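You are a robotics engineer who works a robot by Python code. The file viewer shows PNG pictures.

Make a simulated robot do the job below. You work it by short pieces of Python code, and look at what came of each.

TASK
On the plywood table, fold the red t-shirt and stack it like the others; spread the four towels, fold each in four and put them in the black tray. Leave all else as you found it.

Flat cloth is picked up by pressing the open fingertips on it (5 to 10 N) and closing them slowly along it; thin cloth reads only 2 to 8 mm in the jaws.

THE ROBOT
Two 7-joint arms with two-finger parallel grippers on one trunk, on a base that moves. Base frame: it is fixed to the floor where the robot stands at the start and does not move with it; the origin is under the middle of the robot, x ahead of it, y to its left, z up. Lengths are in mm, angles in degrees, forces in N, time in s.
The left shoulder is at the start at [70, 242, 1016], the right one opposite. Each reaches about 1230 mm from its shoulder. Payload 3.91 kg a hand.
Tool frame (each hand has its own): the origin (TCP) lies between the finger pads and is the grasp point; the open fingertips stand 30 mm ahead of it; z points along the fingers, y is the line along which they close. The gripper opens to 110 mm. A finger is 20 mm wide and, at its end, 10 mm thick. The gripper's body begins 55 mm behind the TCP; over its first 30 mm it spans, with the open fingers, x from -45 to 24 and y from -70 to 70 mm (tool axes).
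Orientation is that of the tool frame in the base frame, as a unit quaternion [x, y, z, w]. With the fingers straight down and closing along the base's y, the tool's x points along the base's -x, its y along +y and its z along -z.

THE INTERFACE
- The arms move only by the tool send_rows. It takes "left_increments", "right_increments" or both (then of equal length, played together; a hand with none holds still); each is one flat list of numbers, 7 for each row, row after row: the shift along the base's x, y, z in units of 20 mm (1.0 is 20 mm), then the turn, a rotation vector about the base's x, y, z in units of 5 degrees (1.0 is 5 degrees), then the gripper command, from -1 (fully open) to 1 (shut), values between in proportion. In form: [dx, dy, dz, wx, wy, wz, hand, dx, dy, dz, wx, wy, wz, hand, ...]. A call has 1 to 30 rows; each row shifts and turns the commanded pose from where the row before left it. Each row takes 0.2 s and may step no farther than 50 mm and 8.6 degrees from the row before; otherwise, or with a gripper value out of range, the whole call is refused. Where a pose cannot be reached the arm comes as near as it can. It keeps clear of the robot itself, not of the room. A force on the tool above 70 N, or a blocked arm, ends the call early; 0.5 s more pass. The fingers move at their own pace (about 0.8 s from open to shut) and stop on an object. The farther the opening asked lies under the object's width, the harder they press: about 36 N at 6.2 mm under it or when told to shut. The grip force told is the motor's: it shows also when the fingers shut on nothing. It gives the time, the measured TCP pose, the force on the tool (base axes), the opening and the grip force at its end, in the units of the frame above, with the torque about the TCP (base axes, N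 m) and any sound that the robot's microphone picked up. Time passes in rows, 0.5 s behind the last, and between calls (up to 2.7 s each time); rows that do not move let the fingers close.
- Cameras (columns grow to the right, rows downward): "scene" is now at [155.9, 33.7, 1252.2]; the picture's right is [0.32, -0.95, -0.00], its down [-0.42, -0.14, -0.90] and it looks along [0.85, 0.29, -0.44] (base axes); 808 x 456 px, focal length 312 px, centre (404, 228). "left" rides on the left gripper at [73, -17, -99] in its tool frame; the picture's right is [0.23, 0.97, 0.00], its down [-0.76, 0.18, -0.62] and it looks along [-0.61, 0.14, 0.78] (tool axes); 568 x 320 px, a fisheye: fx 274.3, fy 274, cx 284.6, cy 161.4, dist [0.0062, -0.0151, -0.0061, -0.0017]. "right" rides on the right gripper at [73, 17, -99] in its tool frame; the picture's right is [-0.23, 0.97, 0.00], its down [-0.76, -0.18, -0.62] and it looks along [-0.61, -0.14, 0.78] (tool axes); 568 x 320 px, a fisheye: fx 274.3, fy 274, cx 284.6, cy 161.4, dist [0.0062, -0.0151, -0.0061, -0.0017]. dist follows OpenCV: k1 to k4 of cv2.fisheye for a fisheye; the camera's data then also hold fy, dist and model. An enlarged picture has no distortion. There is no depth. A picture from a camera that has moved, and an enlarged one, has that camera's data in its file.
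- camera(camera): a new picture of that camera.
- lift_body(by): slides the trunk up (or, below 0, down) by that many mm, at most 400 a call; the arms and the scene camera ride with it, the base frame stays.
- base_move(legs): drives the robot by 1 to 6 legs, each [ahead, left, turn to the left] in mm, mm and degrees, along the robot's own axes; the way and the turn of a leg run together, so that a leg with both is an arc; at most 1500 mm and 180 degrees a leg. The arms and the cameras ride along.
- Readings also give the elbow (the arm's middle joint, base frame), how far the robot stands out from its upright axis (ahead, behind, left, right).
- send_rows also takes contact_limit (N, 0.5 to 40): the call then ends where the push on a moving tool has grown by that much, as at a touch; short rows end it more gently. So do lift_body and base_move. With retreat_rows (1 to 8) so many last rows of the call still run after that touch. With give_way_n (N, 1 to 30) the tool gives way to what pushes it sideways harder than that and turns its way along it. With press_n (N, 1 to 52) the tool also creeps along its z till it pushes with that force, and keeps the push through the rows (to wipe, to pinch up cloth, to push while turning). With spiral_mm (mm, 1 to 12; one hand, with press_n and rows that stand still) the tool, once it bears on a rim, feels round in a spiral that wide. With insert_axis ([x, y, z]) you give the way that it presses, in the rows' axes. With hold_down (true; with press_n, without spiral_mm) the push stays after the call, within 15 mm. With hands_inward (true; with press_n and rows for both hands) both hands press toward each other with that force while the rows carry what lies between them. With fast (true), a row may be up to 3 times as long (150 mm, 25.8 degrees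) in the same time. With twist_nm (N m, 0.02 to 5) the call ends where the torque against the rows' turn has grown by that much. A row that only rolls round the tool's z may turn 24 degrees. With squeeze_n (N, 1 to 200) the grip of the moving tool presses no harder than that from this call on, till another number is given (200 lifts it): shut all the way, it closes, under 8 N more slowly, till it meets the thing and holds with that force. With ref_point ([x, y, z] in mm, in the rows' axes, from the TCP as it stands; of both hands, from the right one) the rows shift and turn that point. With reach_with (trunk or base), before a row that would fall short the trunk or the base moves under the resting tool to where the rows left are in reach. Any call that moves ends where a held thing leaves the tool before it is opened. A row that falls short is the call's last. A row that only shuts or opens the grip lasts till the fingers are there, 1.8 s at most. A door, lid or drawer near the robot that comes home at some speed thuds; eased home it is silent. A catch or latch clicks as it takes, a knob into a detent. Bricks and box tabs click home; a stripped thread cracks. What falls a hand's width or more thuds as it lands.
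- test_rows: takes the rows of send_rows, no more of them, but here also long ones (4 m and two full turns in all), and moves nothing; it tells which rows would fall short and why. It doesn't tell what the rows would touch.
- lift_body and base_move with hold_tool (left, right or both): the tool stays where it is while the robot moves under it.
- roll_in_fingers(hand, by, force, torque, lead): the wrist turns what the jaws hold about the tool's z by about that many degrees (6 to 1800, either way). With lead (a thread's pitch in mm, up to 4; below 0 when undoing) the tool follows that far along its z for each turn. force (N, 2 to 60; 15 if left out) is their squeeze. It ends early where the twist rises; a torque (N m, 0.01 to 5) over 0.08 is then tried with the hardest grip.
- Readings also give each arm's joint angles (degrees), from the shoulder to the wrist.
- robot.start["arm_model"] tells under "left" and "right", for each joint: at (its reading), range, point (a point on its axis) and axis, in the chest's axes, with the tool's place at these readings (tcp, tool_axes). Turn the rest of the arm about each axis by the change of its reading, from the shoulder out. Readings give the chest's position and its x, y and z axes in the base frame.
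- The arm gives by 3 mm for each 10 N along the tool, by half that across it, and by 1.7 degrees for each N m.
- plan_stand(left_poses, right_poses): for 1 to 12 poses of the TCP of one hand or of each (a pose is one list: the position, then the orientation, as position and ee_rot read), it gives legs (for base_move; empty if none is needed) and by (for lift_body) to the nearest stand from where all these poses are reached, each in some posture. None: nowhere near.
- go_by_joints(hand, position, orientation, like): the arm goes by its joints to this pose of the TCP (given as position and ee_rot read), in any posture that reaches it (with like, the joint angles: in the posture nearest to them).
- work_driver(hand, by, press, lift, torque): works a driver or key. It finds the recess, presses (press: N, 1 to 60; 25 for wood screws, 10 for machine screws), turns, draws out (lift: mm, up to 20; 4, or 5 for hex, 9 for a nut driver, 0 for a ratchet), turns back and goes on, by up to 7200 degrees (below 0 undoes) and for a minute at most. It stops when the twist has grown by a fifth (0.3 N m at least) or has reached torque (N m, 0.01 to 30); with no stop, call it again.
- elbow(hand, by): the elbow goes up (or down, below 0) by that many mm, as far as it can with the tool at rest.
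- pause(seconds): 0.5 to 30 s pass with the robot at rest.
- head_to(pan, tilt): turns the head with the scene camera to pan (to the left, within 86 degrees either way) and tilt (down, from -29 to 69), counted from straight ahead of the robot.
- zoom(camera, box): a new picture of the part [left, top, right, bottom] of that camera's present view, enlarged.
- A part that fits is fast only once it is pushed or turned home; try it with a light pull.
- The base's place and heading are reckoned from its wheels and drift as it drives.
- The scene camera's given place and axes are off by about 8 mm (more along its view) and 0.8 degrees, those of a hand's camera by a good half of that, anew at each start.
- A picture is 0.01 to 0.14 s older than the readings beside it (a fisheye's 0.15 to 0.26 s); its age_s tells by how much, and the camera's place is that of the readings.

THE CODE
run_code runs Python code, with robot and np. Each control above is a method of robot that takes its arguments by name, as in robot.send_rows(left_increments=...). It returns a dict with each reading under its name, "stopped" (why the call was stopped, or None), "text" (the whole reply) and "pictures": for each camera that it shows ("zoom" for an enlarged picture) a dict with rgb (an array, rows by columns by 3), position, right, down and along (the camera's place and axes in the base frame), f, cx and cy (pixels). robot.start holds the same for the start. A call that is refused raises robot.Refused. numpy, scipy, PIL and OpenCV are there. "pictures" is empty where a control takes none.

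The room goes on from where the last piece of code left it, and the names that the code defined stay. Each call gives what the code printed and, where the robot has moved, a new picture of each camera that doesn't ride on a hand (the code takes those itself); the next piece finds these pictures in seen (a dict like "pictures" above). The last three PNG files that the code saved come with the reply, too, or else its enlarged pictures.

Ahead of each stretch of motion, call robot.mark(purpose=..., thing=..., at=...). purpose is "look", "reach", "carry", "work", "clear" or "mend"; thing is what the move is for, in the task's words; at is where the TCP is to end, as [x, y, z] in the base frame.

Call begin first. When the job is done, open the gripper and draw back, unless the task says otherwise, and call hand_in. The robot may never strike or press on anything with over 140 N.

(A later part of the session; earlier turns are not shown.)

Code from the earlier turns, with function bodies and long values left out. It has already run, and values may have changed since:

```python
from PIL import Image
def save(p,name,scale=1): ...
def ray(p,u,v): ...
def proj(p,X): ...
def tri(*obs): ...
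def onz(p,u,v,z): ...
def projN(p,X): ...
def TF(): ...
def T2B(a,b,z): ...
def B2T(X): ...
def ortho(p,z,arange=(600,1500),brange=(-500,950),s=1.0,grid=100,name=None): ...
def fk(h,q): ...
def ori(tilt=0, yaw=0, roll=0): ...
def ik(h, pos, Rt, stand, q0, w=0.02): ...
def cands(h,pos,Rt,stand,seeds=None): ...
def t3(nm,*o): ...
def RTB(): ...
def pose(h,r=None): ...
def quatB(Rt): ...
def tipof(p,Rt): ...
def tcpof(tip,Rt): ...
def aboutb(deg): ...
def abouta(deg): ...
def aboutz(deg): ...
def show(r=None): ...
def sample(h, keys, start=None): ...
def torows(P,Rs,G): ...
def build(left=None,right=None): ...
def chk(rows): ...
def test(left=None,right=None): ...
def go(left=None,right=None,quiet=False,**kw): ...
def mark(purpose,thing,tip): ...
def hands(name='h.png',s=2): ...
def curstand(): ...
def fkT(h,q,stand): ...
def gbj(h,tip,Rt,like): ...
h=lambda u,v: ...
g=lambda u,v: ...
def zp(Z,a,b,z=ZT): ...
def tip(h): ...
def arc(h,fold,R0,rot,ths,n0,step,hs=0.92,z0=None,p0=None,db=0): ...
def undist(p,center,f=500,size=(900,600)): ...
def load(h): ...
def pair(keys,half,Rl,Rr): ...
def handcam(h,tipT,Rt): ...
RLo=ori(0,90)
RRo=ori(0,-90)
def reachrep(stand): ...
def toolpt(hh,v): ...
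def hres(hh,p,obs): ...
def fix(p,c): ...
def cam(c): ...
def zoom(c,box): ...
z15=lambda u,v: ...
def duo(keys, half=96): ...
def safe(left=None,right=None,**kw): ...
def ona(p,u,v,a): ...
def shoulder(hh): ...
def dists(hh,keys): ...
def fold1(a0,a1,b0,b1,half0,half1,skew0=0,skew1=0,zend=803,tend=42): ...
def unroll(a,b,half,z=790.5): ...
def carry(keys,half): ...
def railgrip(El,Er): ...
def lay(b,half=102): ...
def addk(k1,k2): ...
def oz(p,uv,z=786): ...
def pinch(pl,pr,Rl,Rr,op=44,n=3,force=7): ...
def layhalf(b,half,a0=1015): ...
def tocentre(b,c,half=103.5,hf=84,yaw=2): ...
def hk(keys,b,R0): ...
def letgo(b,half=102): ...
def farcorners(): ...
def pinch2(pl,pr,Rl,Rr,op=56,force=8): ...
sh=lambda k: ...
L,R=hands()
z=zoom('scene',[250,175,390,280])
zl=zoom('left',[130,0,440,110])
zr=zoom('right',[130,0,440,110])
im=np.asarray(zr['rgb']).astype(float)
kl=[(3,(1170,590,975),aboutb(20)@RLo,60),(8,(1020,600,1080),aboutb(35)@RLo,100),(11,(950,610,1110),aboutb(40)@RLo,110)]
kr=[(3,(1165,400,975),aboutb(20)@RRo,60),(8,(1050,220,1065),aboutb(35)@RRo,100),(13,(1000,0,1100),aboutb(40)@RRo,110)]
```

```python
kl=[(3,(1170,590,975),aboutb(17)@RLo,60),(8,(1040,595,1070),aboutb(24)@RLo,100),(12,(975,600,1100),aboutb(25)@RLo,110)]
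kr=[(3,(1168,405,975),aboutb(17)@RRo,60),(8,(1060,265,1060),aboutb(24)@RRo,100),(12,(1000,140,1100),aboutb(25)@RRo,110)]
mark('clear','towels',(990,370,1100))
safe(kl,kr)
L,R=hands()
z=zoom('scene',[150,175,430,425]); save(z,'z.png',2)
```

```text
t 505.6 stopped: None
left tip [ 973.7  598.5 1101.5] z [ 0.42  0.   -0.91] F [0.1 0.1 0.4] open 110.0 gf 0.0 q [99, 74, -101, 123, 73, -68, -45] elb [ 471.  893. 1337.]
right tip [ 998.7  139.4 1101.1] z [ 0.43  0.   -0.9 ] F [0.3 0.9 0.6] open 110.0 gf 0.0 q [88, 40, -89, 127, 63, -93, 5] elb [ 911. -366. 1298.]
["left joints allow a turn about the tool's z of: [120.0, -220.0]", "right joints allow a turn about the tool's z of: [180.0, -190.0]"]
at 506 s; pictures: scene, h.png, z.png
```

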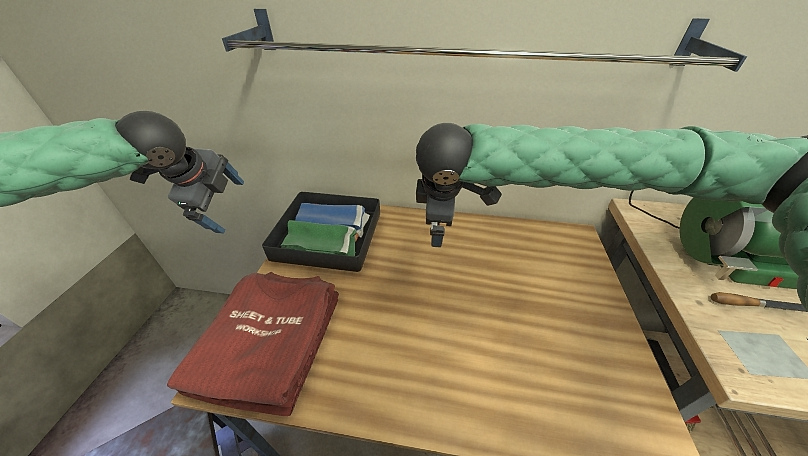

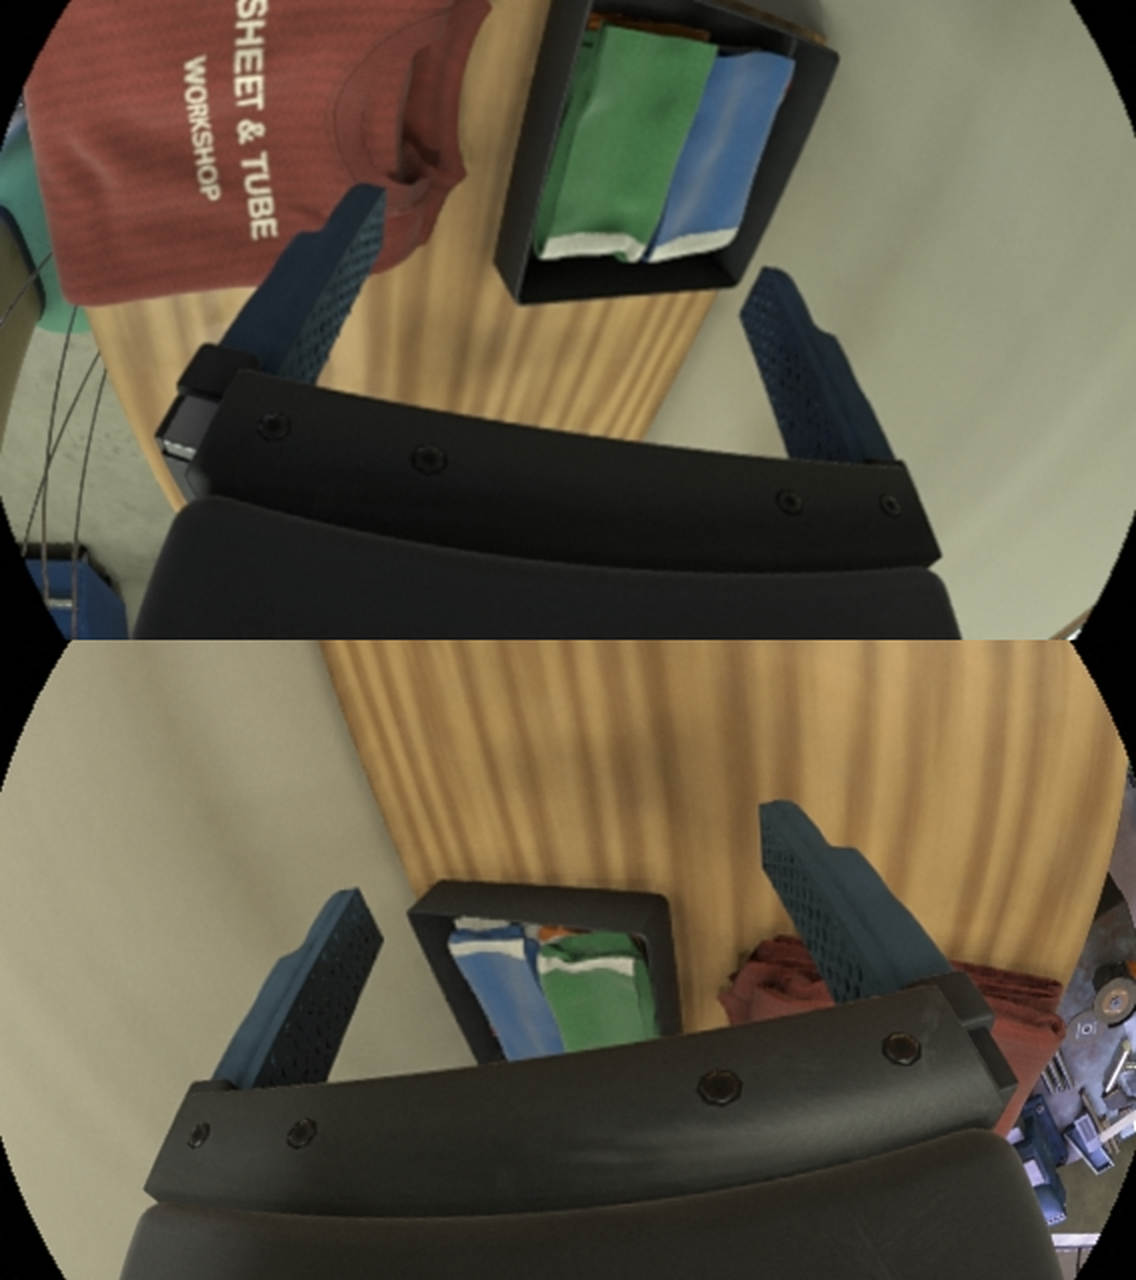

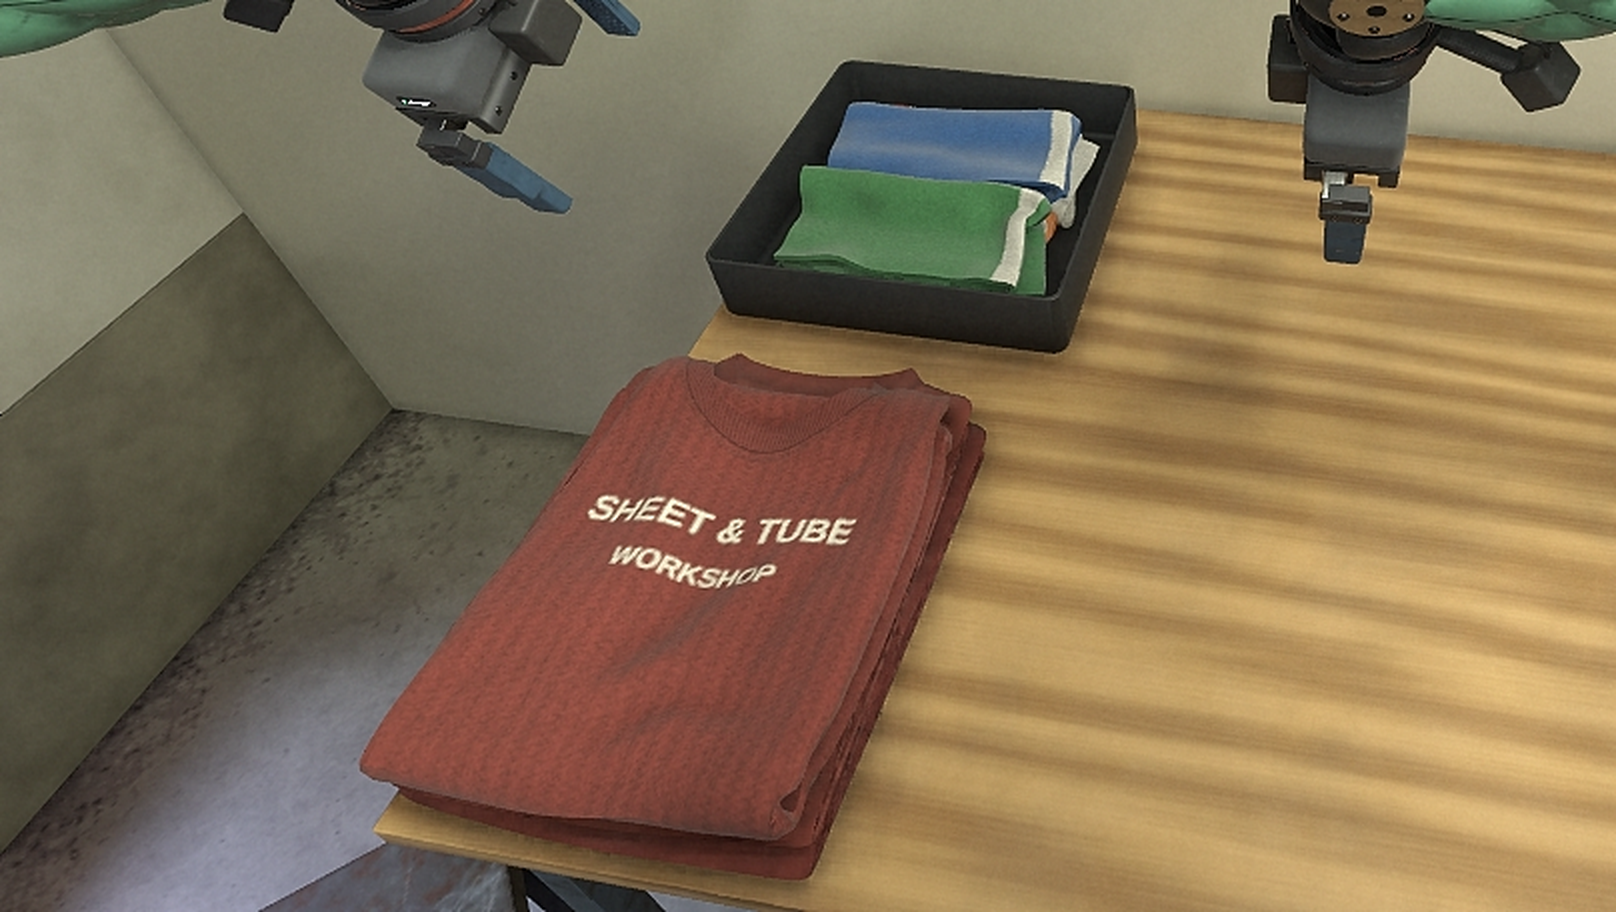

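Request:
hand_in()

```text
Handed in.
```

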